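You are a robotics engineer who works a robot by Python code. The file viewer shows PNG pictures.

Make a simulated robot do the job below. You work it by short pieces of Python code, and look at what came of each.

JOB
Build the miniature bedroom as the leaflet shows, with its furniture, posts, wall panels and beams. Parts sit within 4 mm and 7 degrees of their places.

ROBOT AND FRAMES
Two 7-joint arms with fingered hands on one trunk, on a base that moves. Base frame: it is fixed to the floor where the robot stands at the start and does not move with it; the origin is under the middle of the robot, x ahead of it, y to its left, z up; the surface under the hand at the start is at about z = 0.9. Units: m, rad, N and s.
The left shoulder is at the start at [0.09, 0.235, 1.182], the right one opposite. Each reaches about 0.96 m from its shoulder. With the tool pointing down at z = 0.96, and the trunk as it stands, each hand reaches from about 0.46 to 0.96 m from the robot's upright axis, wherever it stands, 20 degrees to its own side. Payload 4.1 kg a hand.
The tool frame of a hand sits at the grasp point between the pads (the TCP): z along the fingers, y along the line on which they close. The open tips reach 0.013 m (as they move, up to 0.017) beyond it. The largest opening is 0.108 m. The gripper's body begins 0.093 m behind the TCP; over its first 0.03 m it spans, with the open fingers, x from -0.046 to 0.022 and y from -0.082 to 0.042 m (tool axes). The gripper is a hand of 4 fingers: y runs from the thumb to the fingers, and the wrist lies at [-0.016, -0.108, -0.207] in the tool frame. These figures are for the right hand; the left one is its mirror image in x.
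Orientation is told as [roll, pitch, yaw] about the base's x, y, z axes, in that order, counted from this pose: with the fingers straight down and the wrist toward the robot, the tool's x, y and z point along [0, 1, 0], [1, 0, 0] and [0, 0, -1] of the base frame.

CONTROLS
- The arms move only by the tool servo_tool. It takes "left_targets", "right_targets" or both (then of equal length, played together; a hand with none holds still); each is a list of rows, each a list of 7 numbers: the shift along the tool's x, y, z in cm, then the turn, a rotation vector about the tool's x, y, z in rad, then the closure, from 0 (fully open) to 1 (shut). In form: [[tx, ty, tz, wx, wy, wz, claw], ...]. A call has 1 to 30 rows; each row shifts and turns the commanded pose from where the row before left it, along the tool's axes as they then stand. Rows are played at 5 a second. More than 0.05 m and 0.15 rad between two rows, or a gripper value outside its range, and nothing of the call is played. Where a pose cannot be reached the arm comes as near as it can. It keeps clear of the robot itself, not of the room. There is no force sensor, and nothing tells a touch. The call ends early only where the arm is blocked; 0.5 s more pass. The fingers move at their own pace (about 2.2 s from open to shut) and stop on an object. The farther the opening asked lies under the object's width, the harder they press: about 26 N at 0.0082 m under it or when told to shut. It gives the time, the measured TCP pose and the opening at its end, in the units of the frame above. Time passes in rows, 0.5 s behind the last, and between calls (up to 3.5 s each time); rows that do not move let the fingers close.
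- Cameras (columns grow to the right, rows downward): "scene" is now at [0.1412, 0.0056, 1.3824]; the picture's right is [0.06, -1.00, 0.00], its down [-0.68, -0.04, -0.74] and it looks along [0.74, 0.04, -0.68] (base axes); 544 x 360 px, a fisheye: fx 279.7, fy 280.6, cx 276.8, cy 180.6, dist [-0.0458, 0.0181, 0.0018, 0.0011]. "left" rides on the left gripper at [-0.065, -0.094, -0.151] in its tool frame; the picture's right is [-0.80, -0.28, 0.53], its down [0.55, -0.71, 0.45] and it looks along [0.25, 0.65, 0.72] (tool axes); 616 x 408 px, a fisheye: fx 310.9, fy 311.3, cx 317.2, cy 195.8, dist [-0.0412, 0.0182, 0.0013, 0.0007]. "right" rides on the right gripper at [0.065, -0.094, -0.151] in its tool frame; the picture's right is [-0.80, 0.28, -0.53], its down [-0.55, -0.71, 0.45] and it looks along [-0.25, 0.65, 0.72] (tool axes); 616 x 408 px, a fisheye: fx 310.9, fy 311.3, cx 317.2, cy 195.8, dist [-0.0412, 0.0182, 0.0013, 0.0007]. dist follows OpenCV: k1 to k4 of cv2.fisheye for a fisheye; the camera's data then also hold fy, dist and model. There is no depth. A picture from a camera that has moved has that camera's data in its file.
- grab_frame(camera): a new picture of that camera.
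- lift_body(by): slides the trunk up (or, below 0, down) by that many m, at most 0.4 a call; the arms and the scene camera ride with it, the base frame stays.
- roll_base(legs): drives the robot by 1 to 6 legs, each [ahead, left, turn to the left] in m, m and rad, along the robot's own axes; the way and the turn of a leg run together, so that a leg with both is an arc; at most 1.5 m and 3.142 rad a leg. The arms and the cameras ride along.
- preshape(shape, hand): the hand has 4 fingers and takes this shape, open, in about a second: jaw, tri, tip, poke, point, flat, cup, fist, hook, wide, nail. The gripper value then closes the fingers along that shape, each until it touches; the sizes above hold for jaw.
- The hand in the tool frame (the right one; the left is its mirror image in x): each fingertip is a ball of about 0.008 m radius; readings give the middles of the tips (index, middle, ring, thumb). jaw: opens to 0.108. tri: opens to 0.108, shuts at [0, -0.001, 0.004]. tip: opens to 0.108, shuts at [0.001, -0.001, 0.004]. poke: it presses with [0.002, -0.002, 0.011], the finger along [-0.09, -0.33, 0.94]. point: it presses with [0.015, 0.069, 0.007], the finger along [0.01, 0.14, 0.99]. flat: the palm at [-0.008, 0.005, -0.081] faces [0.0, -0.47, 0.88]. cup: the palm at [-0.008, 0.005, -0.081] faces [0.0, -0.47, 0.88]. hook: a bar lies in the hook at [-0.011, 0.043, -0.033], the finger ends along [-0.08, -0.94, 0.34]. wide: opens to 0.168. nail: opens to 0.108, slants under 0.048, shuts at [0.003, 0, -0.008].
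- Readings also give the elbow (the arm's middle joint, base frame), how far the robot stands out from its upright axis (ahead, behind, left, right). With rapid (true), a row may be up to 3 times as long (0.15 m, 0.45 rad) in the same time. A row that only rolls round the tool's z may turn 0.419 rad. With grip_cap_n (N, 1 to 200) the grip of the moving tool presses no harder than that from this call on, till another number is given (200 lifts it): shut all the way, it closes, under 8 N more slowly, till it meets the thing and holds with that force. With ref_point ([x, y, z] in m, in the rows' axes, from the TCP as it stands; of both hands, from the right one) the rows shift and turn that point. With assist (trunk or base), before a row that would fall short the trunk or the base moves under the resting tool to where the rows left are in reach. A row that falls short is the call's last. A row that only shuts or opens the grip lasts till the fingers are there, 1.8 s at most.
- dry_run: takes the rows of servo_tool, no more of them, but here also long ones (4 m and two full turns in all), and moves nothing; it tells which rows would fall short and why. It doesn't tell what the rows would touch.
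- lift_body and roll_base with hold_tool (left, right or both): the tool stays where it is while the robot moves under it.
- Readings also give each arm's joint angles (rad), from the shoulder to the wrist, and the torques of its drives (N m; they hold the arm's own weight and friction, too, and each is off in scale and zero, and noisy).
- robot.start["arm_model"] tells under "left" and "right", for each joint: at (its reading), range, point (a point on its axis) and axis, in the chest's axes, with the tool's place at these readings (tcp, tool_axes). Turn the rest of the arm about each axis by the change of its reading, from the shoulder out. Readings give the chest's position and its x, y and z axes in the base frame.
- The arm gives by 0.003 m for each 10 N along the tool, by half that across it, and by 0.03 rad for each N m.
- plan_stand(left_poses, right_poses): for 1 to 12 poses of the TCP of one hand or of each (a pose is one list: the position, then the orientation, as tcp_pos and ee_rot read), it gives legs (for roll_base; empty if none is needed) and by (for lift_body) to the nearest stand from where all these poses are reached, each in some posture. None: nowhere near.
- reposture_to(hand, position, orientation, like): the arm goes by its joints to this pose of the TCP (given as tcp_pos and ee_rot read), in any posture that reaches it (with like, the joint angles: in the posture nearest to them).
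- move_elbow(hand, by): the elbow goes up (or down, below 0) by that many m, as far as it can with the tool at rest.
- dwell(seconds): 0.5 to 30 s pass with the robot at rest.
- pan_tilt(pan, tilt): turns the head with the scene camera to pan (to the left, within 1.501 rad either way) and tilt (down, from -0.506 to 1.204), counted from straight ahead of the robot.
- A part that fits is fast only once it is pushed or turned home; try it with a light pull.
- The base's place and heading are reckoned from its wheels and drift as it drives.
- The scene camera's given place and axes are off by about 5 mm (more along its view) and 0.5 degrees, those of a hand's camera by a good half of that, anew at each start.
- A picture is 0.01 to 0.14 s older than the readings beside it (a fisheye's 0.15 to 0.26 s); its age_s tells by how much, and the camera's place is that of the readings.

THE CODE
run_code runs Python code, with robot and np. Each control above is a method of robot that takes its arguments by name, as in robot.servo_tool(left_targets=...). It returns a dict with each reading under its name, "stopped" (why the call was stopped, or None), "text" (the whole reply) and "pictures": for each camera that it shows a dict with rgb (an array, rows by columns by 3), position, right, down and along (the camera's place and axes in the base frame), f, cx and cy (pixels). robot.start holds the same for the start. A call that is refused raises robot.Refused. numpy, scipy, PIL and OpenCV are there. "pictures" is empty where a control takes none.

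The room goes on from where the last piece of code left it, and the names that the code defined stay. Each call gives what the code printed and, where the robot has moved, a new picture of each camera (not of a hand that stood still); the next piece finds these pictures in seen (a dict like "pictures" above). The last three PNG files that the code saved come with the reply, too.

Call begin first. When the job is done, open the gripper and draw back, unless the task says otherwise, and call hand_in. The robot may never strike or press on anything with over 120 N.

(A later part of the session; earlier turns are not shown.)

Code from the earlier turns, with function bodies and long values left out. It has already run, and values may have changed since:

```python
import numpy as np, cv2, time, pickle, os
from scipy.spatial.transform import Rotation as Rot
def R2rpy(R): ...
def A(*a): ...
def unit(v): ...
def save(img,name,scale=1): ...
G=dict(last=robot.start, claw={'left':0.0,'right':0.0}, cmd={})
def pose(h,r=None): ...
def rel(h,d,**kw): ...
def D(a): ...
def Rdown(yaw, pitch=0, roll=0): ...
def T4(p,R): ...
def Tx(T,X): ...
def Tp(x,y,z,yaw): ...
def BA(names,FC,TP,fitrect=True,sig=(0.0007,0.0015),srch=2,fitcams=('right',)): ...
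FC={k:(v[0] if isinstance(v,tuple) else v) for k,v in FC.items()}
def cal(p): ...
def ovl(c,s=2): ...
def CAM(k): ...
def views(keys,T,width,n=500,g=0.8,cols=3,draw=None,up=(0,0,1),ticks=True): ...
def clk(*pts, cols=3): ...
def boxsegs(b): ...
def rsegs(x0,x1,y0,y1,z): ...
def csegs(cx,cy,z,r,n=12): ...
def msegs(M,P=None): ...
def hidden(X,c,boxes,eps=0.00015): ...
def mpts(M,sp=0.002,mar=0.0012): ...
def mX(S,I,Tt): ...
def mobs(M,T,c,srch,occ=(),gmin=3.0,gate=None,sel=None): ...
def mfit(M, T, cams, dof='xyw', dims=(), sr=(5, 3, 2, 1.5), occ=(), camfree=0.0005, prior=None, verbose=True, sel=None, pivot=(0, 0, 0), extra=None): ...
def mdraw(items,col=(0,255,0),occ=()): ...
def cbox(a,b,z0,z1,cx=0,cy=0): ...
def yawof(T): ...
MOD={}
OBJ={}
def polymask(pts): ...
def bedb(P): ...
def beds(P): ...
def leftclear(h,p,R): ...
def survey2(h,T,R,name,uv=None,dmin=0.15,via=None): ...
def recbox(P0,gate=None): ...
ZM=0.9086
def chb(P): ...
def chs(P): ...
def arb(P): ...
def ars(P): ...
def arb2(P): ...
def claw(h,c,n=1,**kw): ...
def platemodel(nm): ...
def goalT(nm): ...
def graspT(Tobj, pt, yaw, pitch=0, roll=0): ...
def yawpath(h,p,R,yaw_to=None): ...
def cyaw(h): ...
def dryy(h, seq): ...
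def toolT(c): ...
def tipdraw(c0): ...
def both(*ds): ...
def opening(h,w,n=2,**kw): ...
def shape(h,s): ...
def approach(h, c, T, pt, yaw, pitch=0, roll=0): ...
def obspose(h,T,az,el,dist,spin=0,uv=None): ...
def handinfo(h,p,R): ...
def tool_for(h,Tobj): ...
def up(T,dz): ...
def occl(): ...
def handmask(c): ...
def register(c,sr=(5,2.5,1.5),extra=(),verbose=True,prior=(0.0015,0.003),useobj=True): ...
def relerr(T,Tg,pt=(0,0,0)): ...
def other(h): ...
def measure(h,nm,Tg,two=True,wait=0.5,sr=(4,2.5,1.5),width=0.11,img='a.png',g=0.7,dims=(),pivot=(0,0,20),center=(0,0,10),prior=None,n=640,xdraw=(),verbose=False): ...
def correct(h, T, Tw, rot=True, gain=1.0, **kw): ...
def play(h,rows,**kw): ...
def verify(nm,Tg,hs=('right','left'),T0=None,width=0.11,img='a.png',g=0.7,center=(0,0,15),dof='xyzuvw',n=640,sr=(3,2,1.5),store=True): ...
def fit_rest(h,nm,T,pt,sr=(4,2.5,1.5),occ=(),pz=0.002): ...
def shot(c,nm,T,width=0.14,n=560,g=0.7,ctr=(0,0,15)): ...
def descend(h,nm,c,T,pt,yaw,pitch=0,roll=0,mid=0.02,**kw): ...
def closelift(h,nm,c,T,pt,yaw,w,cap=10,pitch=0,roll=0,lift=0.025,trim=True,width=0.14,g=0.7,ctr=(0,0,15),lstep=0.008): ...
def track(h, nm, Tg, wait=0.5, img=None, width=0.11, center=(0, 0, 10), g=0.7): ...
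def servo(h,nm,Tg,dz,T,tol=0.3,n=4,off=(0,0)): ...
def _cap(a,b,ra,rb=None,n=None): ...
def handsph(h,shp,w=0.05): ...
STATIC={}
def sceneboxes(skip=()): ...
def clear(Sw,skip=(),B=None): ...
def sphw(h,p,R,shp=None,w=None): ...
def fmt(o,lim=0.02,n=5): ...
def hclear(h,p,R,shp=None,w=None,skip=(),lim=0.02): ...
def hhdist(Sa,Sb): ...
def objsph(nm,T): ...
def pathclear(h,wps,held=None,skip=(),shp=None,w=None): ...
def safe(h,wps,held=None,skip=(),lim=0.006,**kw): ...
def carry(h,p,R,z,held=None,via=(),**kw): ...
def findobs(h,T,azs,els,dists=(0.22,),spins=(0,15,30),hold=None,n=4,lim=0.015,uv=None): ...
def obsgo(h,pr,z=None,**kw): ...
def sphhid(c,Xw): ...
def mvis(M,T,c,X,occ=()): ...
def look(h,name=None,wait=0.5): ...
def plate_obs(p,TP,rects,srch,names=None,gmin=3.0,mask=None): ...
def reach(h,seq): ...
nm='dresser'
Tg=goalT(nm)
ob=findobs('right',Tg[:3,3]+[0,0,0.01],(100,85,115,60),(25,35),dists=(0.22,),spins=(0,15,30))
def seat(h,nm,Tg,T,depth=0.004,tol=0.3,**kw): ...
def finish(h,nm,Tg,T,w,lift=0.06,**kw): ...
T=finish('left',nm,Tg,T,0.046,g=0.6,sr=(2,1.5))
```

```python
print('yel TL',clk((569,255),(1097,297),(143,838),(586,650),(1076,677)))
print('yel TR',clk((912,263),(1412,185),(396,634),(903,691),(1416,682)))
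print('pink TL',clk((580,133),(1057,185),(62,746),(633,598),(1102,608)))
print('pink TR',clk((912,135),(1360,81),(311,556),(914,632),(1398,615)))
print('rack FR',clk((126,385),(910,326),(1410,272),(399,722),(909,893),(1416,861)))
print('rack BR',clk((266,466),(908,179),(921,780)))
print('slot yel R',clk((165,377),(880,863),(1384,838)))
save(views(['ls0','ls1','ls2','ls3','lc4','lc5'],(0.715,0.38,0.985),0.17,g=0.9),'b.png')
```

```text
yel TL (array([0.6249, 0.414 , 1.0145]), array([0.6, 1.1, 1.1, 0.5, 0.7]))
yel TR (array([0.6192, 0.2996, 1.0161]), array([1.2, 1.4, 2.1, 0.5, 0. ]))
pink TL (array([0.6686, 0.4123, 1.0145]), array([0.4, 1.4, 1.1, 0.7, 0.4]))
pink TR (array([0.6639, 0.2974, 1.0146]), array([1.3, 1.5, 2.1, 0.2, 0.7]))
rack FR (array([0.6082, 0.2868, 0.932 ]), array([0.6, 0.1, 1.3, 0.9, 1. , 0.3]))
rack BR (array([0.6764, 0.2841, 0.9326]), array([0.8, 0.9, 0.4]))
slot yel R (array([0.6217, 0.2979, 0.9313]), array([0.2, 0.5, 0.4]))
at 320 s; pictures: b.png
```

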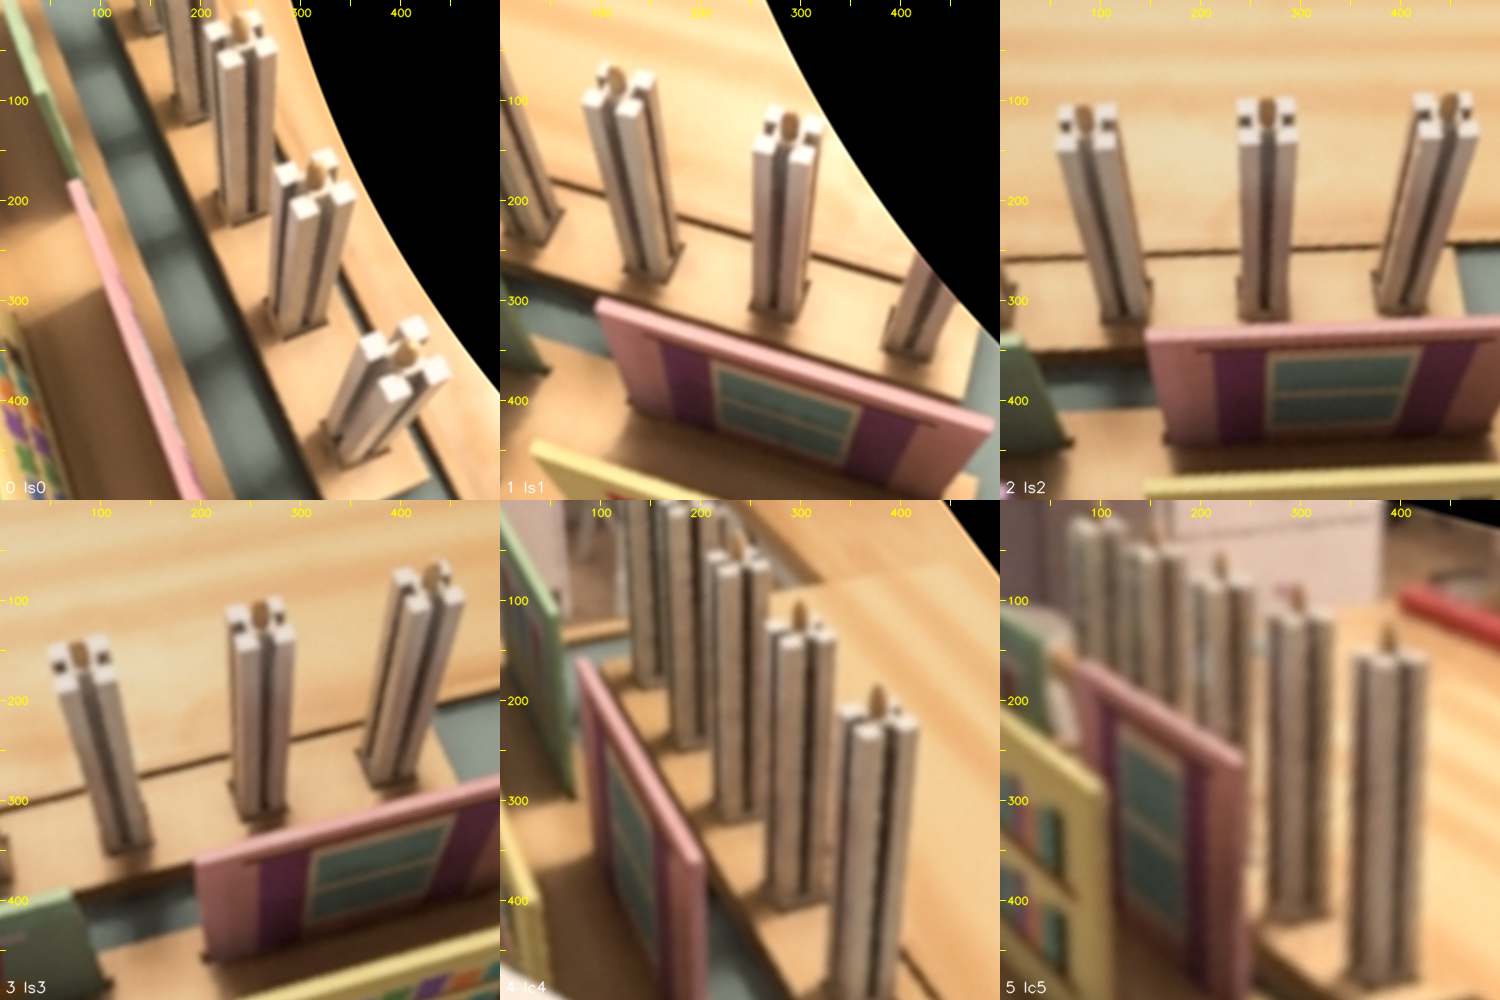

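```python
print(clk((286,174),(763,146),(1246,133),(247,642),(792,641),(1292,622)))
def panel(): return dict(P=dict(t=4,L=115,H=100),boxes=lambda P:[cbox(P['t'],P['L'],0,P['H'])])
RACK=dict(P={},boxes=lambda P:[(-34,34,-143.5,143.5,-23.5,0)]); TRACK=Tp(0.6485,0.429,0.932,D(-2.4))
ks=['ls0','ls1','ls2','ls3','lf6','lf7','lf0','lf1']
for nm_,(x,y) in dict(yel=(0.622,0.357),pink=(0.666,0.355),purp=(0.6275,0.503),green=(0.672,0.501)).items():
    MOD[nm_]=panel(); OBJ[nm_]=Tp(x,y,0.9145,D(-2.4))
for nm_ in('yel','pink','purp','green'):
    oc=[(RACK,TRACK)]+[(MOD[k],OBJ[k]) for k in('yel','pink','purp','green') if k!=nm_]
    OBJ[nm_]=mfit(MOD[nm_],OBJ[nm_],ks,'xyzwv',('t','L'),sr=(4,2.5,1.5),occ=oc,pivot=(0,0,100),prior=[.005]*3+[.02]*3)
    print(nm_,'top',Tx(OBJ[nm_],A(0,0,0.1)))
def postb(P):
    a,g,d=P['a']/2,P['g']/2,P['d']; H=P['H']
    return [(g,a,g,a,0,H),(-a,-g,g,a,0,H),(g,a,-a,-g,0,H),(-a,-g,-a,-g,0,H),(-a+d,a-d,-a+d,a-d,0,H)]
def posts(P):
    a,g,H=P['a']/2,P['g']/2,P['H']; S=[]
    for sx in(-1,1):
        for sy in(-1,1):
            S+=[((sx*a,sy*a,0),(sx*a,sy*a,H)),((sx*a,sy*g,0),(sx*a,sy*g,H)),((sx*g,sy*a,0),(sx*g,sy*a,H))]
            for z in(0,H): S+=[((sx*a,sy*a,z),(sx*a,sy*g,z)),((sx*a,sy*a,z),(sx*g,sy*a,z))]
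            S+=[((sx*a,sy*g,H),(sx*(a-P['d']),sy*g,H)),((sx*g,sy*a,H),(sx*g,sy*(a-P['d']),H))]
    return S
def post(): return dict(P=dict(a=17,g=5.4,d=4.5,H=116),boxes=postb,segs=posts,cboxes=lambda P:[cbox(P['a'],P['a'],0,P['H']),cbox(5,5,0,P['H']+13)])
save(views(['ls0','ls1','ls2','ls3','lf6','lf1'],(0.645,0.43,0.98),0.32,g=0.8,draw=mdraw([(MOD[k],OBJ[k]) for k in('yel','pink','purp','green')],occ=[(RACK,TRACK)])),'a.png')
```

```text
(array([0.7286, 0.3787, 1.0274]), array([3.5, 1.3, 2.7, 2.3, 1.8, 1.1]))
fit [623.  356.6 914.9] [ 0.  -0.1 -2.2] sd {'x': 0.25, 'y': 0.19, 'z': 0.37, 'w': 0.05, 'v': 0.16} {'t': '4.22(0.07)', 'L': '115.54(0.22)'} n/med [(135, 0.22), (109, 0.13), (111, 0.11), (136, 0.14), (135, 0.21), (110, 0.12), (44, 0.14), (40, 0.42)]
yel top [0.6228 0.3566 1.0149]
fit [667.1 355.2 914.6] [-0.   0.1 -2.3] sd {'x': 0.3, 'y': 0.2, 'z': 0.42, 'w': 0.06, 'v': 0.14} {'t': '4.22(0.08)', 'L': '115.46(0.24)'} n/med [(137, 0.3), (111, 0.11), (113, 0.12), (134, 0.13), (106, 0.2), (60, 0.17), (30, 0.93), (35, 0.37)]
pink top [0.6673 0.3552 1.0146]
fit [628.6 507.1 915. ] [ 0.  -0.  -2.2] sd {'x': 0.27, 'y': 0.26, 'z': 0.34, 'w': 0.06, 'v': 0.13} {'t': '4.15(0.07)', 'L': '114.88(0.24)'} n/med [(135, 0.33), (137, 0.11), (134, 0.19), (88, 0.13), (121, 0.23), (56, 0.17), (110, 0.11), (130, 0.16)]
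purp top [0.6286 0.5071 1.015 ]
fit [672.5 504.9 914.8] [-0.   0.2 -2.3] sd {'x': 0.32, 'y': 0.26, 'z': 0.36, 'w': 0.07, 'v': 0.17} {'t': '4.32(0.09)', 'L': '116.04(0.28)'} n/med [(131, 0.25), (125, 0.2), (121, 0.21), (82, 0.26), (114, 0.64), (74, 0.32), (39, 0.12), (97, 0.18)]
green top [0.6729 0.5049 1.0148]
at 320 s; pictures: a.png
```

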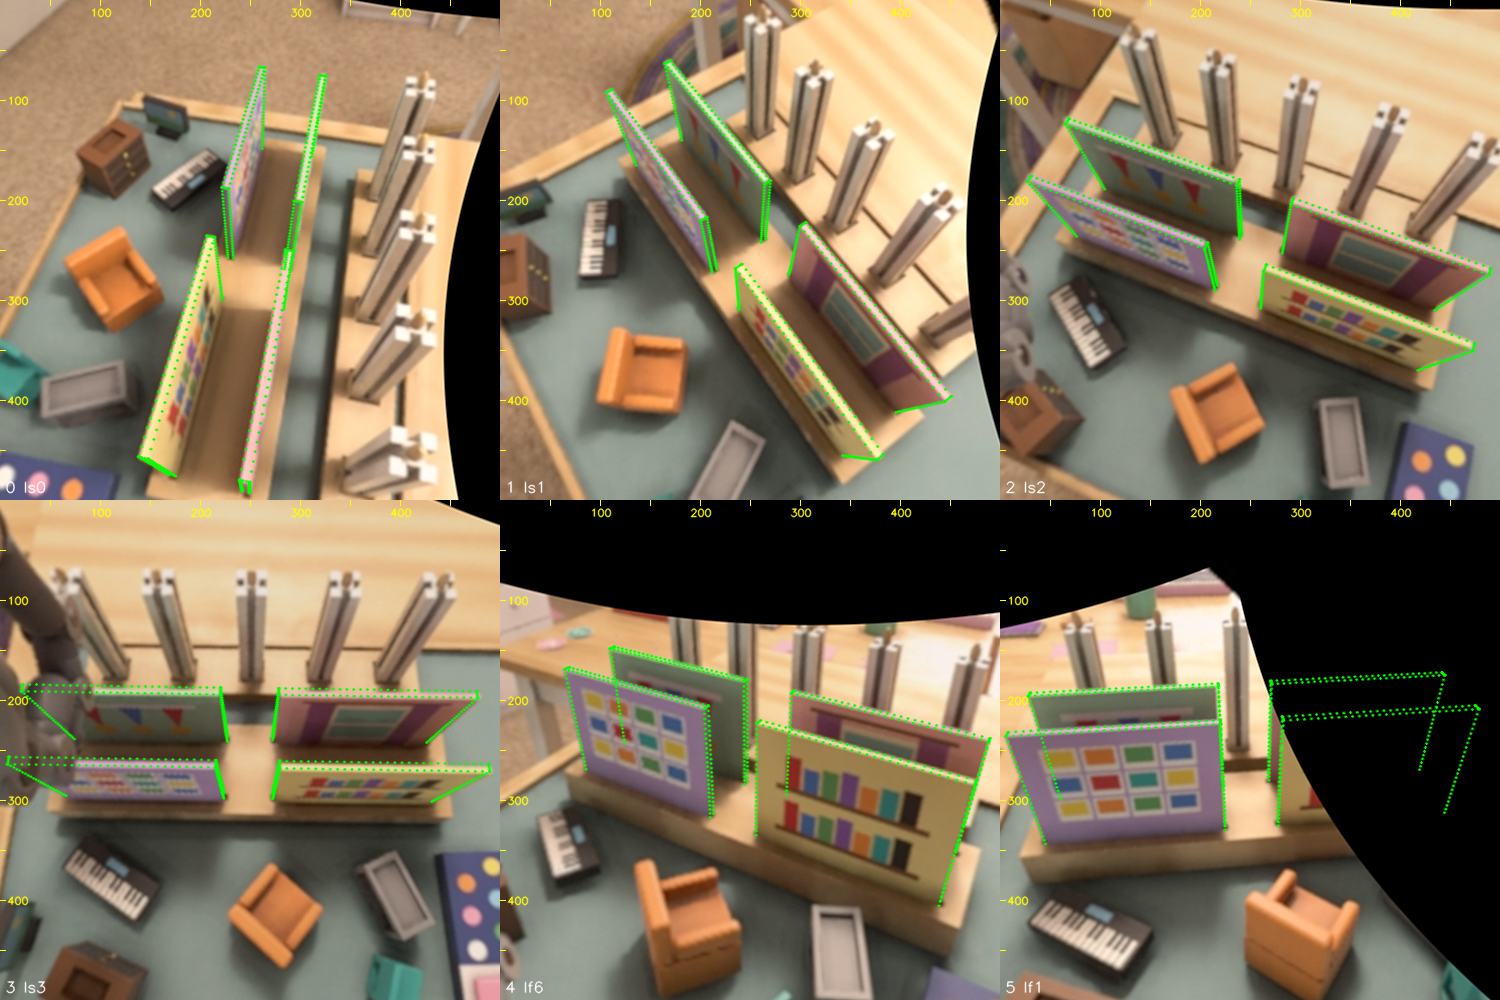

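```python
for k in('yel','pink','purp','green'): MOD[k]['P'].update(t=4,L=115.4)
PRACK=dict(P={},boxes=lambda P:[(-20,20,-133,133,-20,0)]); TPR=Tp(0.735,0.427,0.9265,D(-2.3))
for i in range(5):
    MOD['p%d'%i]=post(); d=(i-1)*0.054; OBJ['p%d'%i]=Tp(0.7335+0.04*d,0.3725+d,1.0274-0.116,D(-2.3))
ks=['ls0','ls1','ls2','ls3','lc4','lf6']
for i in range(5):
    k='p%d'%i; oc=[(PRACK,TPR)]+[(MOD[j],OBJ[j]) for j in('yel','pink','purp','green','p0','p1','p2','p3','p4') if j!=k]
    best=None
    OBJ[k]=mfit(MOD[k],OBJ[k],ks,'xyzw',(),sr=(4,3,2,1.5),occ=oc,pivot=(0,0,100),prior=[.005]*3+[.03]*3)
save(views(['ls0','ls1','ls2','ls3','lc4','lf6'],(0.735,0.427,0.99),0.27,g=0.9,draw=mdraw([(MOD['p%d'%i],OBJ['p%d'%i]) for i in range(5)],occ=[(PRACK,TPR)])),'a.png')
```

```text
fit [731.4 317.  913.4] [ 0.   0.  -3.4] sd {'x': 0.35, 'y': 0.23, 'z': 0.41, 'w': 0.31} {} n/med [(219, 0.52), (84, 0.45), (216, 0.34), (165, 0.47), (147, 0.4), (117, 0.45)]
fit [732.1 372.4 914.5] [ 0.   0.  -1.9] sd {'x': 0.34, 'y': 0.24, 'z': 0.41, 'w': 0.28} {} n/med [(220, 0.46), (219, 0.31), (223, 0.35), (220, 0.36), (169, 0.33), (117, 0.45)]
fit [735.7 428.  913.4] [ 0.   0.  -1.7] sd {'x': 0.37, 'y': 0.28, 'z': 0.45, 'w': 0.37} {} n/med [(199, 0.55), (157, 0.46), (211, 0.58), (148, 0.36), (155, 0.67), (96, 0.39)]
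fit [735.9 479.3 913.6] [0.  0.  2.2] sd {'x': 0.42, 'y': 0.39, 'z': 0.64, 'w': 0.48} {} n/med [(185, 0.52), (193, 0.4), (154, 0.48), (151, 0.54), (110, 0.44), (108, 0.67)]
fit [738.3 535.  914. ] [ 0.  0. -0.] sd {'x': 0.43, 'y': 0.5, 'z': 0.63, 'w': 0.48} {} n/med [(173, 0.49), (195, 0.55), (192, 0.43), (117, 0.39), (91, 0.19), (46, 0.2)]
at 320 s; pictures: a.png
```

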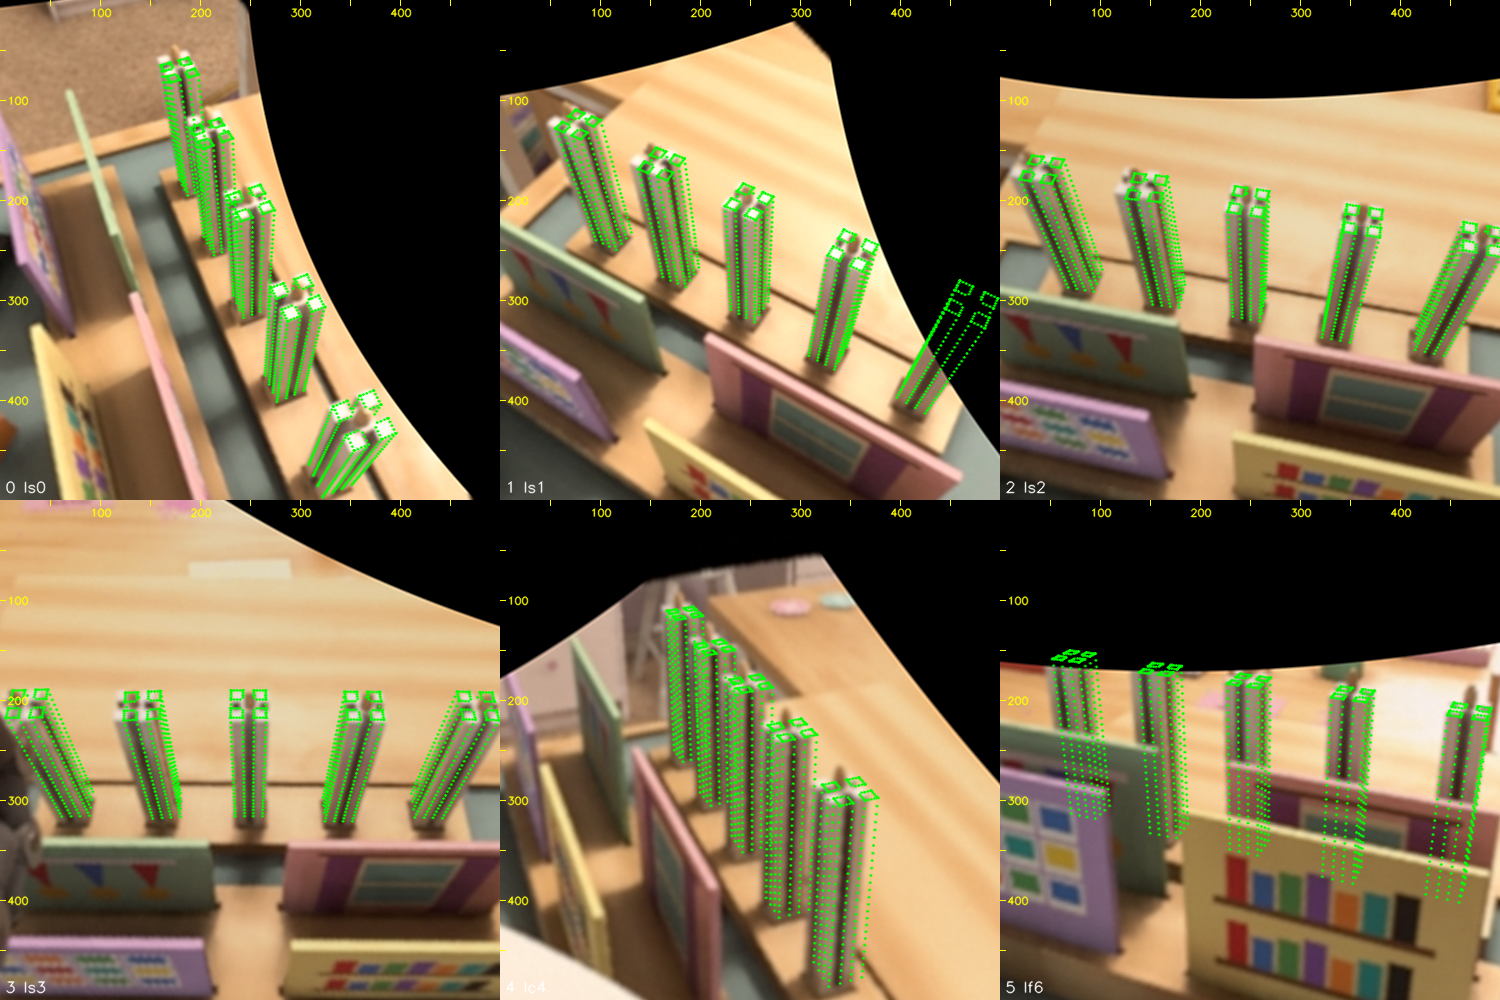

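```python
for i in range(5):
    d=(i-1)*0.056; OBJ['p%d'%i]=Tp(0.7328+0.04*d,0.3726+d,0.9138,D(-2.3))
STATIC.pop('racks'); STATIC['rack']=(TRACK,RACK['boxes']({})[0]); STATIC['prack']=(TPR,PRACK['boxes']({})[0])
# better collision shape for the armchair and stand
nm='stand'
for shp in('tri','tip'):
  for y in(90,-90):
    for x in(-10,-5,0,5,10):
        p,R=graspT(OBJ[nm],(x,0,34.5),y); p2,R2=graspT(goalT(nm),(x,0,34.5),y)
        print(shp,y,x,hclear('left',p,R,shp,0.033,skip=(nm,),lim=0.015),hclear('left',p2,R2,shp,0.033,skip=(nm,),lim=0.015))
```

```text
tri 90 -10 {'chair': 4.2, 'arm': 8.2, 'matt': 13.9} {}
tri 90 -5 {'arm': 5.2, 'chair': 9.1} {}
tri 90 0 {'arm': 3.6, 'chair': 14.0} {}
tri 90 5 {'arm': 3.9} {}
tri 90 10 {'arm': 5.5} {}
tri -90 -10 {'matt': 12.1} {}
tri -90 -5 {'matt': 13.0} {}
tri -90 0 {'matt': 14.1, 'arm': 14.2} {}
tri -90 5 {'yel': 13.0, 'arm': 13.0} {}
tri -90 10 {'yel': 10.5, 'arm': 12.9} {}
tip 90 -10 {'chair': 12.9, 'matt': 13.9} {}
tip 90 -5 {'arm': 11.2} {}
tip 90 0 {'arm': 7.5} {}
tip 90 5 {'arm': 4.7} {}
tip 90 10 {'arm': 3.5} {}
tip -90 -10 {'matt': 13.9} {}
tip -90 -5 {'matt': 15.0} {}
tip -90 0 {'arm': 14.2} {}
tip -90 5 {'yel': 13.0, 'arm': 13.0} {}
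tip -90 10 {'yel': 10.5, 'arm': 12.9} {}
at 320 s; pictures: none, as the robot has not moved
```

```python
safe('right',[((0.64,-0.27,1.06),None)])
pt=(-5,0,34.5); yw=90
p,R=graspT(OBJ[nm],pt,yw); p2,R2=graspT(goalT(nm),pt,yw)
print(reach('left',[(p+[0,0,.1],R),(p,R),(p+[0,0,.1],R),(p2+[0,0,.08],R2),(p2,R2)]))
safe('left',[((0.54,-0.05,1.07),None),(A(p[0],p[1],1.08),R)])
opening('left',0.033)
safe('left',[(p+[0,0,0.035],R,0.015)])
c,T=fit_rest('left',nm,OBJ[nm],pt)
save(shot(c,nm,T,0.16,800,g=0.6),'a.png')
```

```text
right clear {}
right pos [ 0.6369 -0.2706  1.06  ] rpy(deg) [ -8.  -33.1  71.7] w 0.0000 | err mm [-3.1 -0.6  0. ] deg [ 0.5  0.1 -0.4]
left hand would fall short: row 6 (row 6: the arm would meet the other arm; short by 0.012 m and 0.0 rad; the last pose is in reach with the trunk moved by -0.05 m; with assist the robot looks for a place from which the rows are in reach)
left clear {}
left pos [0.5541 0.3351 1.0799] rpy(deg) [ -0.1   0.2 113.2] w 0.0470 | err mm [ 1.7  0.7 -0.1] deg [-0.2 -0.1 -0.2]
left clear {'chair': 15.3}
left pos [0.5552 0.3348 0.9821] rpy(deg) [ -0.1   0.1 113. ] w 0.0348 | err mm [2.8 0.4 1.7] deg [-0.  -0.1 -0.4]
fit [557.7 335.8 909. ] [ 0.   0.  23.7] sd {'x': 0.31, 'y': 0.26, 'z': 0.68, 'w': 0.29} {} n/med [(137, 0.18)]
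  grasp point in tool [ 3.   0.5 33.5]
at 331 s; pictures: scene, right, left, a.png
```

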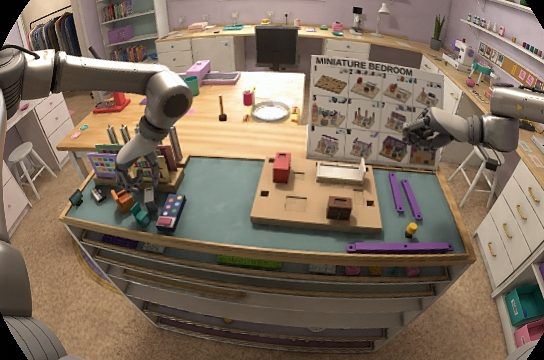

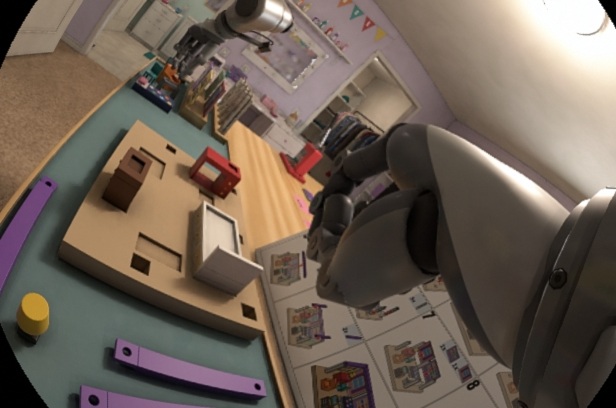

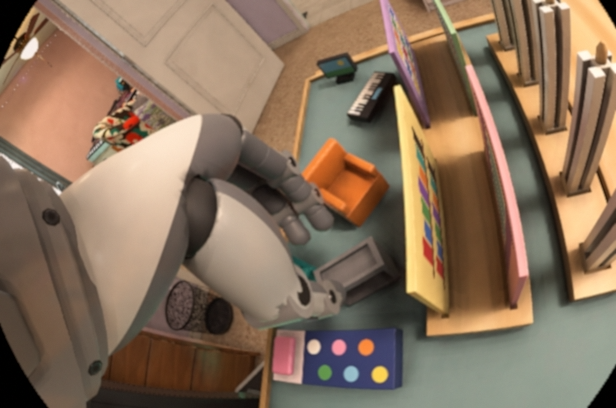

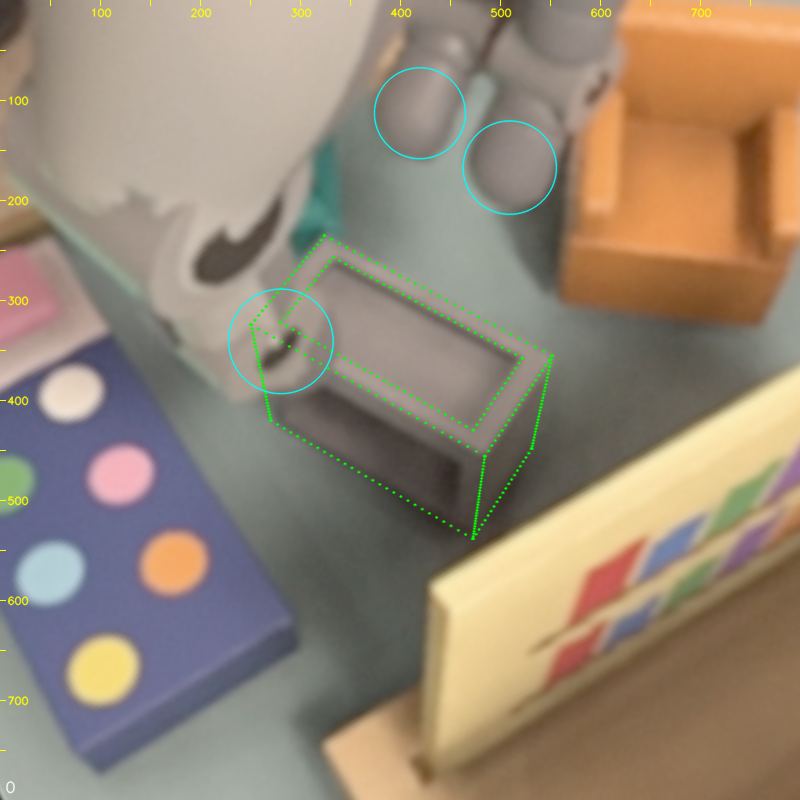

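```python
c,T=descend('left',nm,c,T,pt,yw)
closelift('left',nm,c,T,pt,yw,0.024,cap=8,width=0.11,g=0.6)
```

```text
fit [556.2 335.1 909.3] [ 0.   0.  23.5] sd {'x': 0.34, 'y': 0.3, 'z': 0.64, 'w': 0.3} {} n/med [(112, 0.16)]
  grasp point in tool [ 0.7 -0.8 -0.3]
  tips in obj [[4.4, 24.6, 33.7], [-14.0, 25.3, 35.1], [-31.4, -7.6, 97.8], [-6.8, -24.8, 35.2]]
  width 0.0209
fit [555.4 335.4 907.7] [ 0.5  0.6 23.4] sd {'x': 0.44, 'y': 0.4, 'z': 1.0, 'u': 0.44, 'v': 0.56, 'w': 0.65} {} n/med [(83, 0.19)]
  tips in obj [[3.3, 16.2, 34.9], [-14.5, 15.4, 35.1], [-33.0, -6.5, 109.3], [-5.9, -19.6, 37.6]]
fit [557.8 333.4 935. ] [-1.3  0.6 23.8] sd {'x': 0.38, 'y': 0.41, 'z': 0.9, 'u': 0.46, 'v': 0.78, 'w': 0.54} {} n/med [(80, 0.14)]
  slip [ 0.6 -2.9  2.3 -1.7  0.2  0.3] width 0.0198
at 338 s; pictures: scene, left, b.png
```

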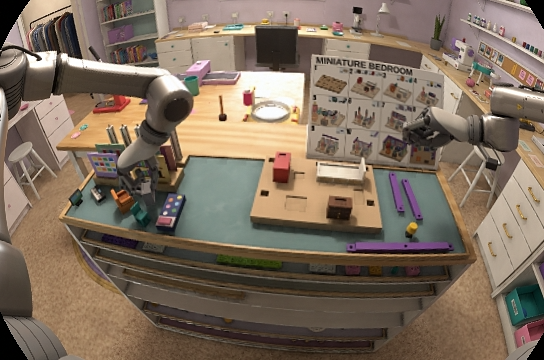

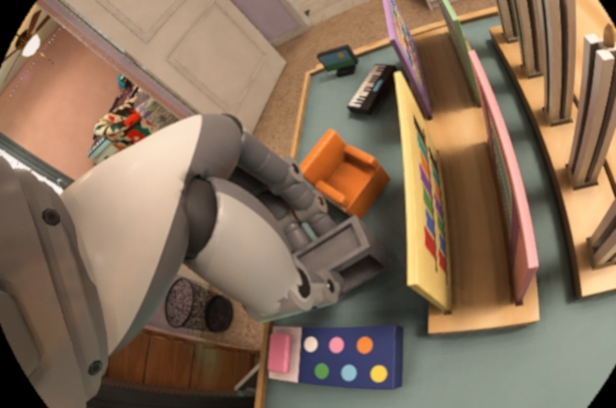

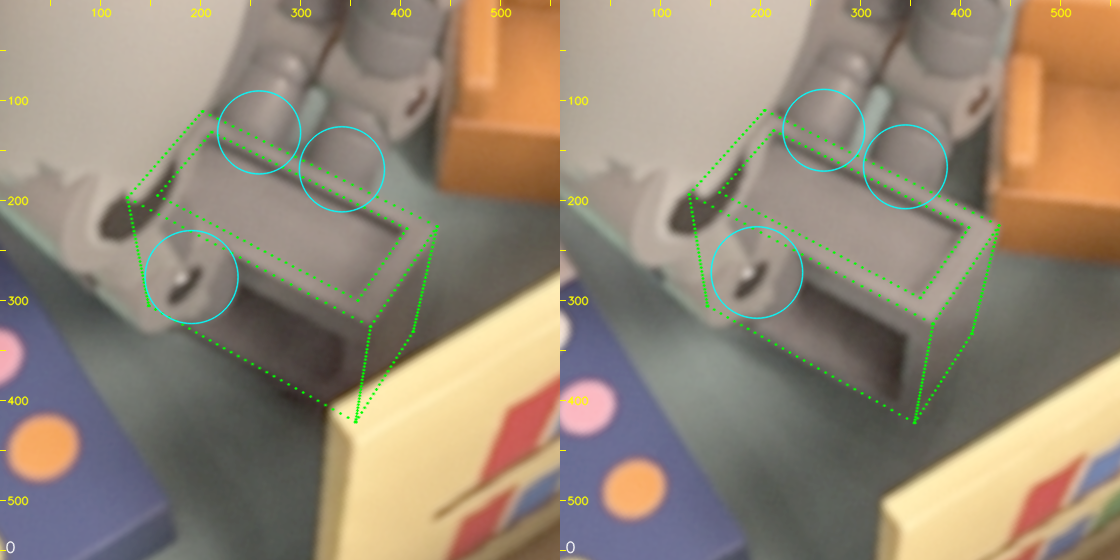

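```python
safe('right',[((0.55,-0.48,1.06),Rdown(20,-25))])
print(G['last']['right_joint angles'])
Tg=goalT(nm); p,R=tool_for('left',up(Tg,0.02))
carry('left',p,R,1.04,nm,via=[((0.55,0.2,1.04),None)])
print(G['last']['left_joint angles'],G['last']['left_elbow'])
ob=findobs('right',Tg[:3,3]+[0,0,0.01],(10,25,40,55),(22,32),dists=(0.21,),spins=(0,15,30))
```

```text
right clear {}
right hand would fall short: row 2, 3 (row 2: joint 3, 5 at its end (1 is at the shoulder); short by 0.042 m and 0.157 rad; another posture of the arm reaches the last pose; with assist the robot looks for a place from which the rows are in reach)
right fingertips at the last pose, as now bent (base frame): [[0.546, -0.473, 1.078], [0.521, -0.502, 1.11], [0.521, -0.519, 1.113], [0.549, -0.471, 1.095]]
Traceback (most recent call last):
  File "code65", line 2, in <module>
    safe('right',[((0.55,-0.48,1.06),Rdown(20,-25))])
    ~~~~^^^^^^^^^^^^^^^^^^^^^^^^^^^^^^^^^^^^^^^^^^^^^
RuntimeError: reach
at 338 s; pictures: scene
```

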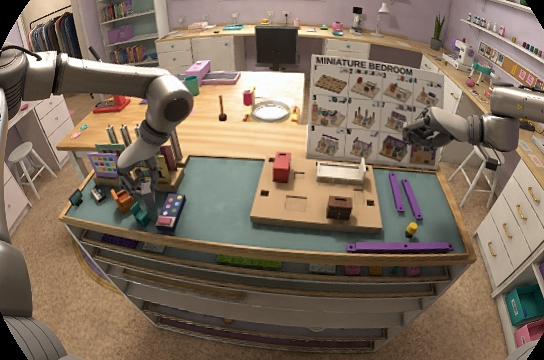

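```python
lib9=r'''
AM=robot.start['arm_model']
def chestT(): 
    r=G['last']; M=np.array(r['chest axes']).T; u,s,vt=np.linalg.svd(M); return T4(np.array(r['chest position']),u@vt)
def fk(h,q,TC=None,jac=False):
    m=AM[h]; T=chestT() if TC is None else TC.copy(); P=[];Ax=[]
    for i in range(7):
        a=unit(m['axis'][i]); p=np.array(m['point'][i]); P.append(Tx(T,p)); Ax.append(T[:3,:3]@a)
        R=Rot.from_rotvec(a*(q[i]-m['at'][i])).as_matrix(); T=T@T4(p-R@p,R)
    u,s,vt=np.linalg.svd(np.array(m['tool_axes']).T); Tt=T@T4(np.array(m['tcp']),u@vt); P=np.array(P); Ax=np.array(Ax)
    if jac: return Tt,P,np.vstack([np.cross(Ax,Tt[:3,3]-P).T,Ax.T])
    return Tt,P
def ik(h,p,R,q0,TC=None,it=80):
    rg=np.array(AM[h]['range']); q=np.array(q0,float); mid=rg.mean(1); half=(rg[:,1]-rg[:,0])/2
    for k in range(it):
        T,P,J=fk(h,q,TC,True); e=np.r_[p-T[:3,3],0.3*Rot.from_matrix(R@T[:3,:3].T).as_rotvec()]; J=J*np.r_[1,1,1,.3,.3,.3][:,None]
        Ji=J.T@np.linalg.inv(J@J.T+1e-4*np.eye(6)); u=(q-mid)/half
        dq=Ji@e+((np.eye(7)-Ji@J)@(-0.15*np.sign(u)*np.abs(u)**5) if k<it-12 else 0); dq*=min(1,0.3/(np.abs(dq).max()+1e-9)); q=np.clip(q+dq,rg[:,0],rg[:,1])
    T,P=fk(h,q,TC); err=np.linalg.norm(p-T[:3,3])+0.2*np.linalg.norm(Rot.from_matrix(R@T[:3,:3].T).as_rotvec())
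    return q,err,np.minimum(q-rg[:,0],rg[:,1]-q).min(),P
def qnow(h): return np.array(G['last'][h+'_joint angles'])
'''
open('lib9.py','w').write(lib9); exec(lib9)
for h in('left','right'):
    T_,P_=fk(h,qnow(h)); print(h,qnow(h),T_[:3,3]-pose(h)[0],P_[3],G['last'][h+'_elbow'])
for seq in ([((0.56,-0.33,1.08),Rdown(-30,-10))],[((0.62,-0.40,1.08),Rdown(72,-33))],[((0.62,-0.45,1.10),Rdown(40,-30))],[((0.62,-0.45,1.10),Rdown(20,-45))],[((0.64,-0.2,1.08),None),((0.62,-0.25,1.08),Rdown(10,-10)),((0.56,-0.45,1.08),Rdown(-20,-10))]):
    print(reach('right',seq))
```

```text
left [ 1.897  1.059 -2.086  1.648 -1.384  1.658 -0.398] [-0.0036  0.0007  0.0023] [0.3771 0.4391 1.3449] [0.3795, 0.4417, 1.3432]
right [ 1.962  1.407 -2.183  1.639 -2.77  -0.717 -1.906] [-0.0049 -0.001   0.0037] [ 0.2773 -0.5302  1.3489] [0.2788, -0.5277, 1.3479]
ok
ok
right hand would fall short: row 1 (row 1: joint 3, 5 at its end (1 is at the shoulder); short by 0.035 m and 0.087 rad; another posture of the arm reaches the last pose; with assist the robot looks for a place from which the rows are in reach)
ok
right hand would fall short: row 2, 3 (row 2: joint 3 at its end (1 is at the shoulder); short by 0.021 m and 0.436 rad; another posture of the arm reaches the last pose; with assist the robot looks for a place from which the rows are in reach)
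at 338 s; pictures: scene
```

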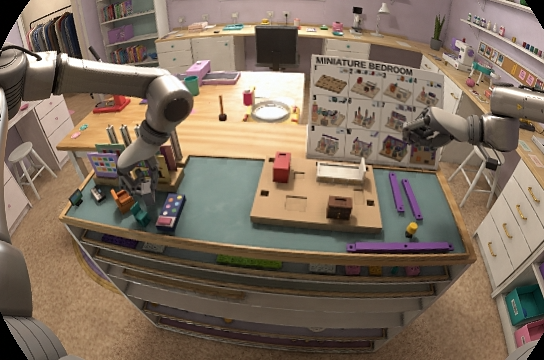

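```python
safe('right',[((0.60,-0.33,1.08),Rdown(30,-35)),((0.58,-0.38,1.08),Rdown(-30,-10)),((0.56,-0.50,1.08),None)])
print(qnow('right'))
Tg=goalT(nm); p,R=tool_for('left',up(Tg,0.02))
carry('left',p,R,1.04,nm,via=[((0.55,0.2,1.04),None)])
print(qnow('left'),G['last']['left_elbow'])
ob=findobs('right',Tg[:3,3]+[0,0,0.01],(10,25,40,55),(22,32),dists=(0.21,),spins=(0,15,30))
```

```text
right clear {}
right pos [ 0.5561 -0.5008  1.0764] rpy(deg) [  0.7  -9.8 -30.3] w 0.0000 | err mm [-3.9 -0.8 -3.6] deg [ 0.7 -0.2 -0.1]
[ 2.208  1.843 -2.147  1.958 -1.988  1.061 -1.983]
left clear {'held-chair': 14.3, 'held-bed': 14.3, 'chair': 15.4, 'held-plate': 16.0}
left pos [ 0.5905 -0.1679  0.9843] rpy(deg) [-0.7 -1.4 85.1] w 0.0222 | err mm [-0.5 -1.1 -1.8] deg [ 0.2  0.  -0.5]
[ 1.951 -0.145 -1.812  0.545 -1.323  1.918 -0.728] [0.4005, 0.0104, 1.2502]
(10, 32, 0.21, 0) cl 29 hh 46 tcp [ 0.559 -0.296  0.963] rpy [  7. -31. -19.] wrist [ 0.359 -0.269  1.082] cam [ 0.422 -0.199  1.05 ] zmin 0.938
(25, 22, 0.21, 0) cl 26 hh 67 tcp [ 0.591 -0.303  0.953] rpy [ 13. -40.  -8.] wrist [ 0.375 -0.336  1.036] cam [ 0.421 -0.25   1.017] zmin 0.916
(25, 32, 0.21, 0) cl 44 hh 45 tcp [ 0.594 -0.302  0.963] rpy [  7. -31.  -4.] wrist [ 0.394 -0.328  1.082] cam [ 0.436 -0.243  1.05 ] zmin 0.938
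(40, 22, 0.21, 0) cl 45 hh 71 tcp [ 0.626 -0.3    0.953] rpy [ 13. -40.   7.] wrist [ 0.426 -0.388  1.036] cam [ 0.448 -0.293  1.017] zmin 0.916
at 349 s; pictures: scene, right, left
```

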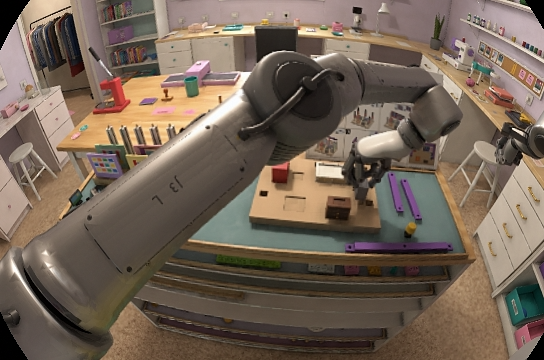

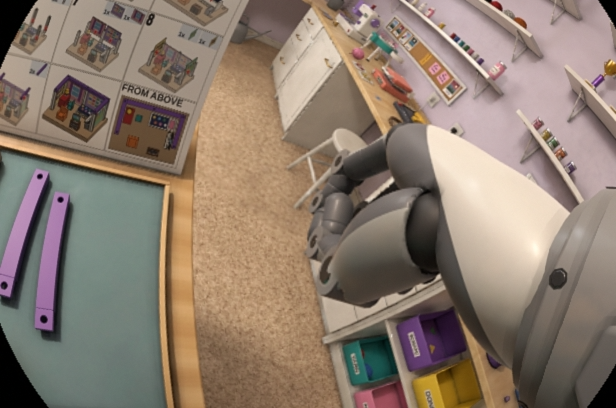

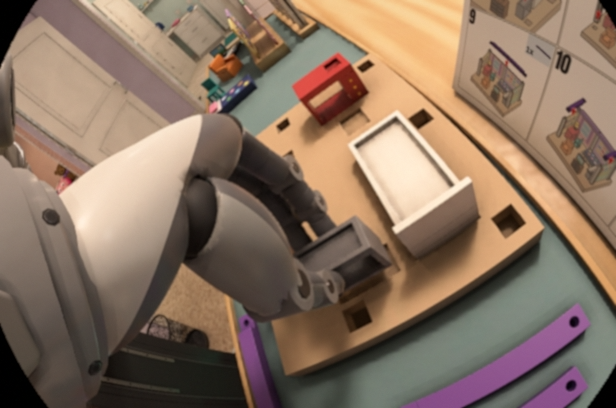

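```python
STATIC['beams']=(Tp(0.62,-0.295,ZM,0),(-90,90,-40,40,0,14)); STATIC['lbeam']=(Tp(0.462,-0.255,ZM,D(-1)),(-10,10,-137,137,0,14))
obsgo('right',ob[2]); print(qnow('right'))
T=measure('left',nm,Tg,verbose=True,width=0.10,g=0.6,sr=(4,2.5,1.5),center=(0,0,15))
```

```text
right clear {}
right pos [ 0.5902 -0.3008  0.961 ] rpy(deg) [  7.1 -30.9  -4.4] w 0.0000 | err mm [-3.5  0.8 -2.5] deg [ 0.4  0.1 -0.2]
[ 0.934  1.517 -1.037  2.351 -2.855  1.011 -1.496]
reg left n 154 422 med 0.15 dv [-1.2  0.   0.8] [ 0.05 -0.11  0.06]
reg right n 82 179 med 0.07 dv [ 0.6 -0.2  0.4] [-0.09  0.05 -0.05]
fit [ 595.8 -168.2  948.4] [ 0.3  0.5 -3.8] sd {'x': 0.1, 'y': 0.11, 'z': 0.11, 'u': 0.22, 'v': 0.16, 'w': 0.21} {} n/med [(117, 0.19), (149, 0.23)]
stand vs goal [-1.24 -0.27 19.68  0.35  0.46  0.34] | slip [-0.2  0.2  0.4  0.3  0.4  0.8]
at 352 s; pictures: scene, right, a.png
```

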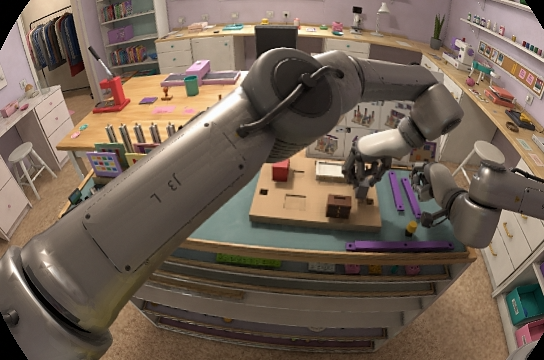

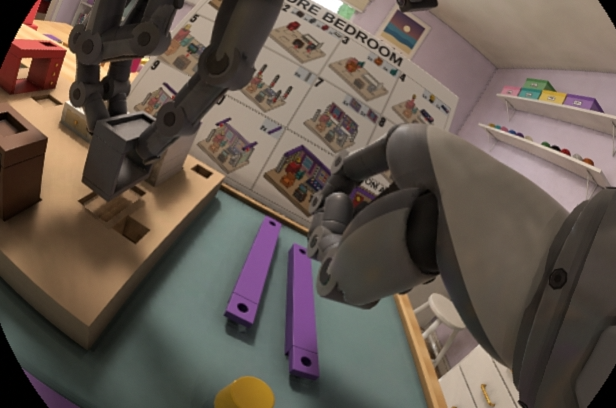

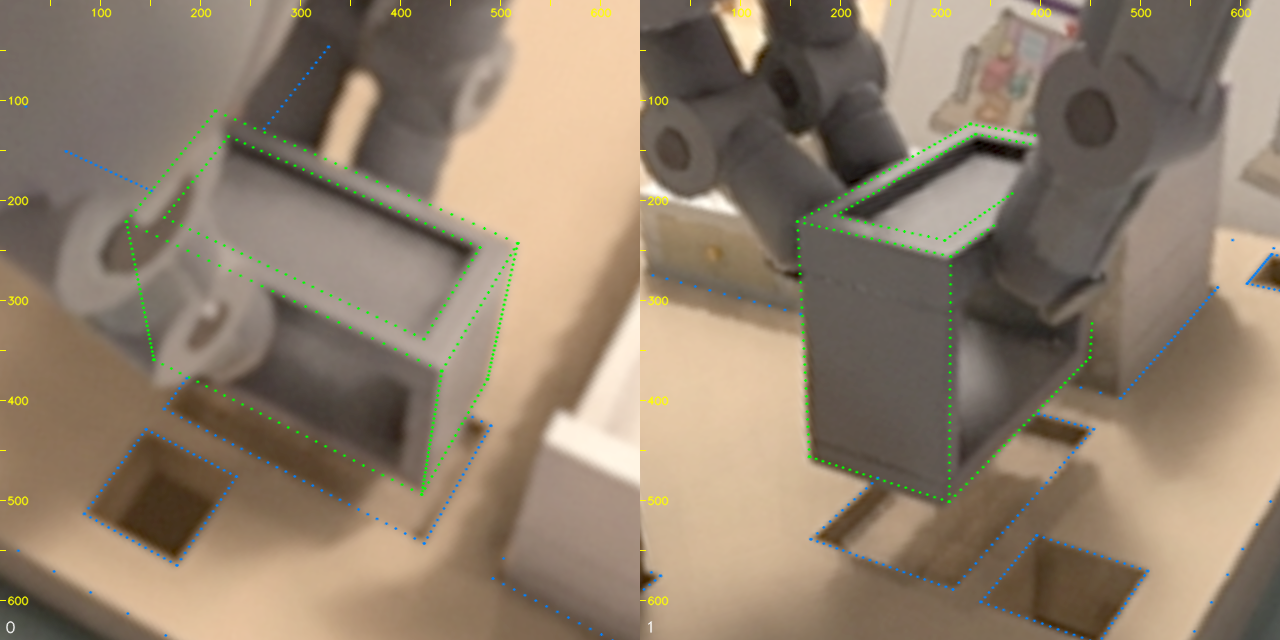

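```python
FC['beamlow']=G['meas'][0][1]
T=seat('left',nm,Tg,T,g=0.6,center=(0,0,15),width=0.1)
```

```text
stand vs goal [ 0.25 -0.8  10.48 -0.02  0.23  0.5 ] | slip [-0.1  0.1 -0.1  0.   0.2  0.1]
stand tracked [-0.65  0.48  5.99 -0.02  0.21  0.49]
stand tracked [-0.66  0.49  6.01 -0.02  0.21  0.48]
stand tracked [ 1.35  0.14  5.67 -0.01  0.22  0.49]
stand tracked [-0.08  0.17  5.73 -0.03  0.22  0.49]
stand vs goal [ 0.2  -0.41  2.22 -0.74 -0.93 -0.22] | slip [ 1.  -0.4  0.1 -0.7 -1.1 -0.7]
at 360 s; pictures: scene, left, a.png
```

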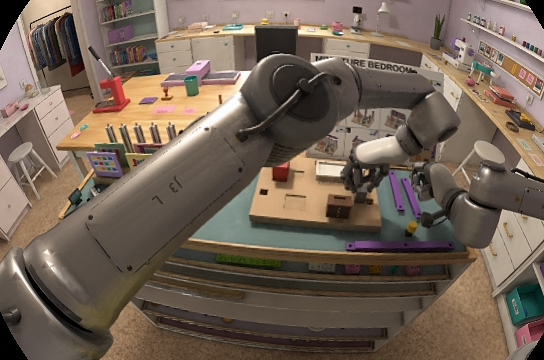

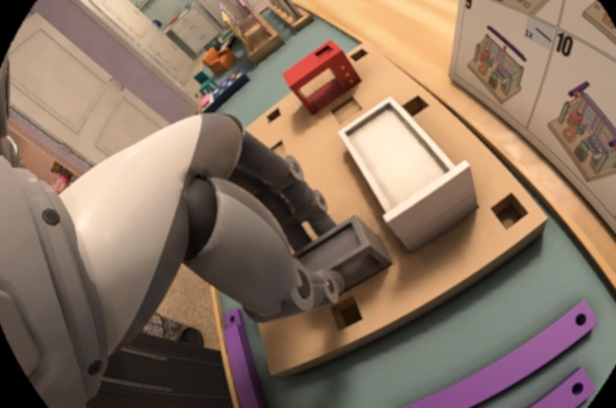

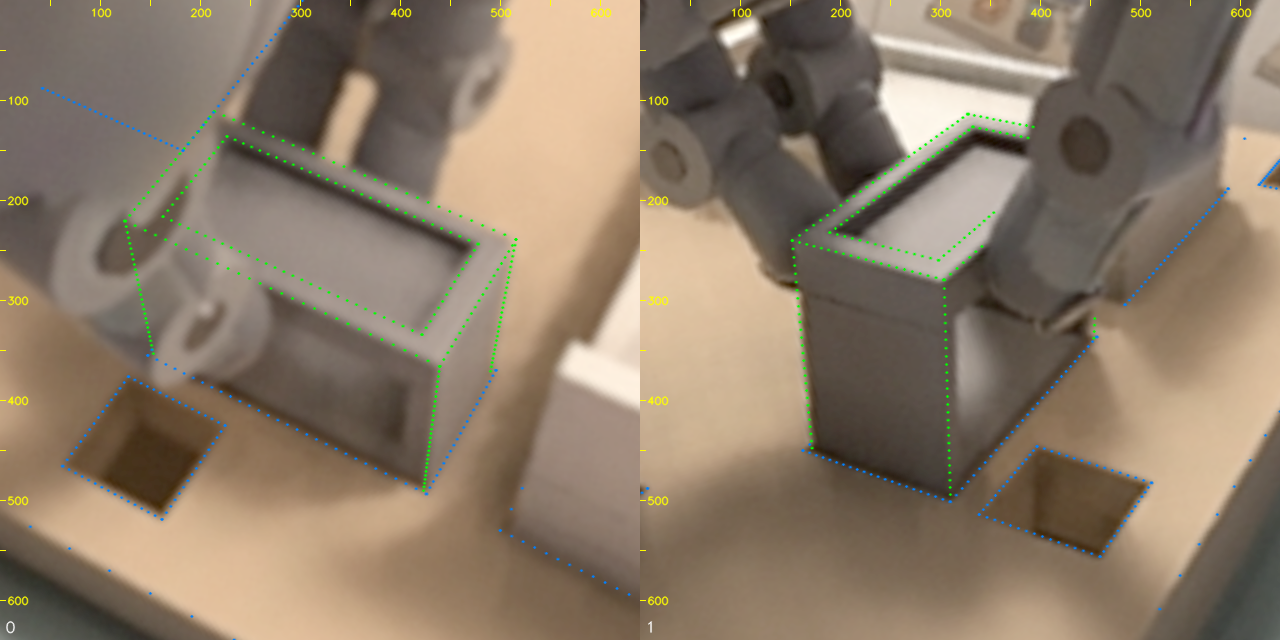

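```python
T=finish('left',nm,Tg,T,0.036,g=0.6,sr=(2,1.5),width=0.1)
MOD['arm']['cboxes']=arb
for nm_,opts in[('arm',[('tri',(0,0,27),90,0.058),('tri',(0,0,27),-90,0.058),('tri',(17,0,44),0,0.022),('tri',(17,0,44),180,0.022),('tri',(0,0,16),0,0.056),('tri',(0,0,16),180,0.056)]),
   ('chair',[('tri',(0,-11,44),90,0.016),('tri',(0,-11,44),-90,0.016),('tip',(0,-11,44),90,0.016),('tip',(0,-11,44),-90,0.016),('tip',(0,0,25),0,0.036),('tip',(0,0,25),180,0.036)])]:
    for shp,pt,y,w in opts:
        p,R=graspT(OBJ[nm_],pt,y); p2,R2=graspT(goalT(nm_),pt,y)
        print(nm_,shp,pt,y,round(np.degrees(R2rpy(R))[2]),round(np.degrees(R2rpy(R2))[2]),hclear('left',p,R,shp,w,skip=(),lim=0.012),hclear('left',p2,R2,shp,w,skip=(nm_,),lim=0.012))
```

```text
stand tracked [ 0.93 -0.42  1.3  -0.74 -0.91 -0.23]
stand final vs goal [ 0.19 -0.17  0.95 -0.77  0.29 -0.14]
arm tri (0, 0, 27) 90 -132 86 {'arm': 6.0, 'chair': 10.4} {}
arm tri (0, 0, 27) -90 48 -94 {'arm': 6.0} {'dresser': 7.9}
arm tri (17, 0, 44) 0 138 -4 {'arm': 6.5} {}
arm tri (17, 0, 44) 180 -42 176 {'arm': 3.5} {}
arm tri (0, 0, 16) 0 138 -4 {'arm': 2.4, 'mat': 8.8} {'plate': 4.2, 'desk': 8.4}
arm tri (0, 0, 16) 180 -42 176 {'arm': 5.2, 'mat': 8.8} {'plate': 4.2}
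chair tri (0, -11, 44) 90 -109 86 {'chair': 6.0} {'desk': -1.7}
chair tri (0, -11, 44) -90 71 -94 {'chair': 6.0} {'desk': 7.5}
chair tip (0, -11, 44) 90 -109 86 {'chair': 6.0} {'desk': -1.7}
chair tip (0, -11, 44) -90 71 -94 {'chair': 6.0} {'desk': 7.5}
chair tip (0, 0, 25) 0 161 -4 {'chair': 5.0} {}
chair tip (0, 0, 25) 180 -19 176 {'chair': 2.7} {}
at 365 s; pictures: scene, left, a.png
```

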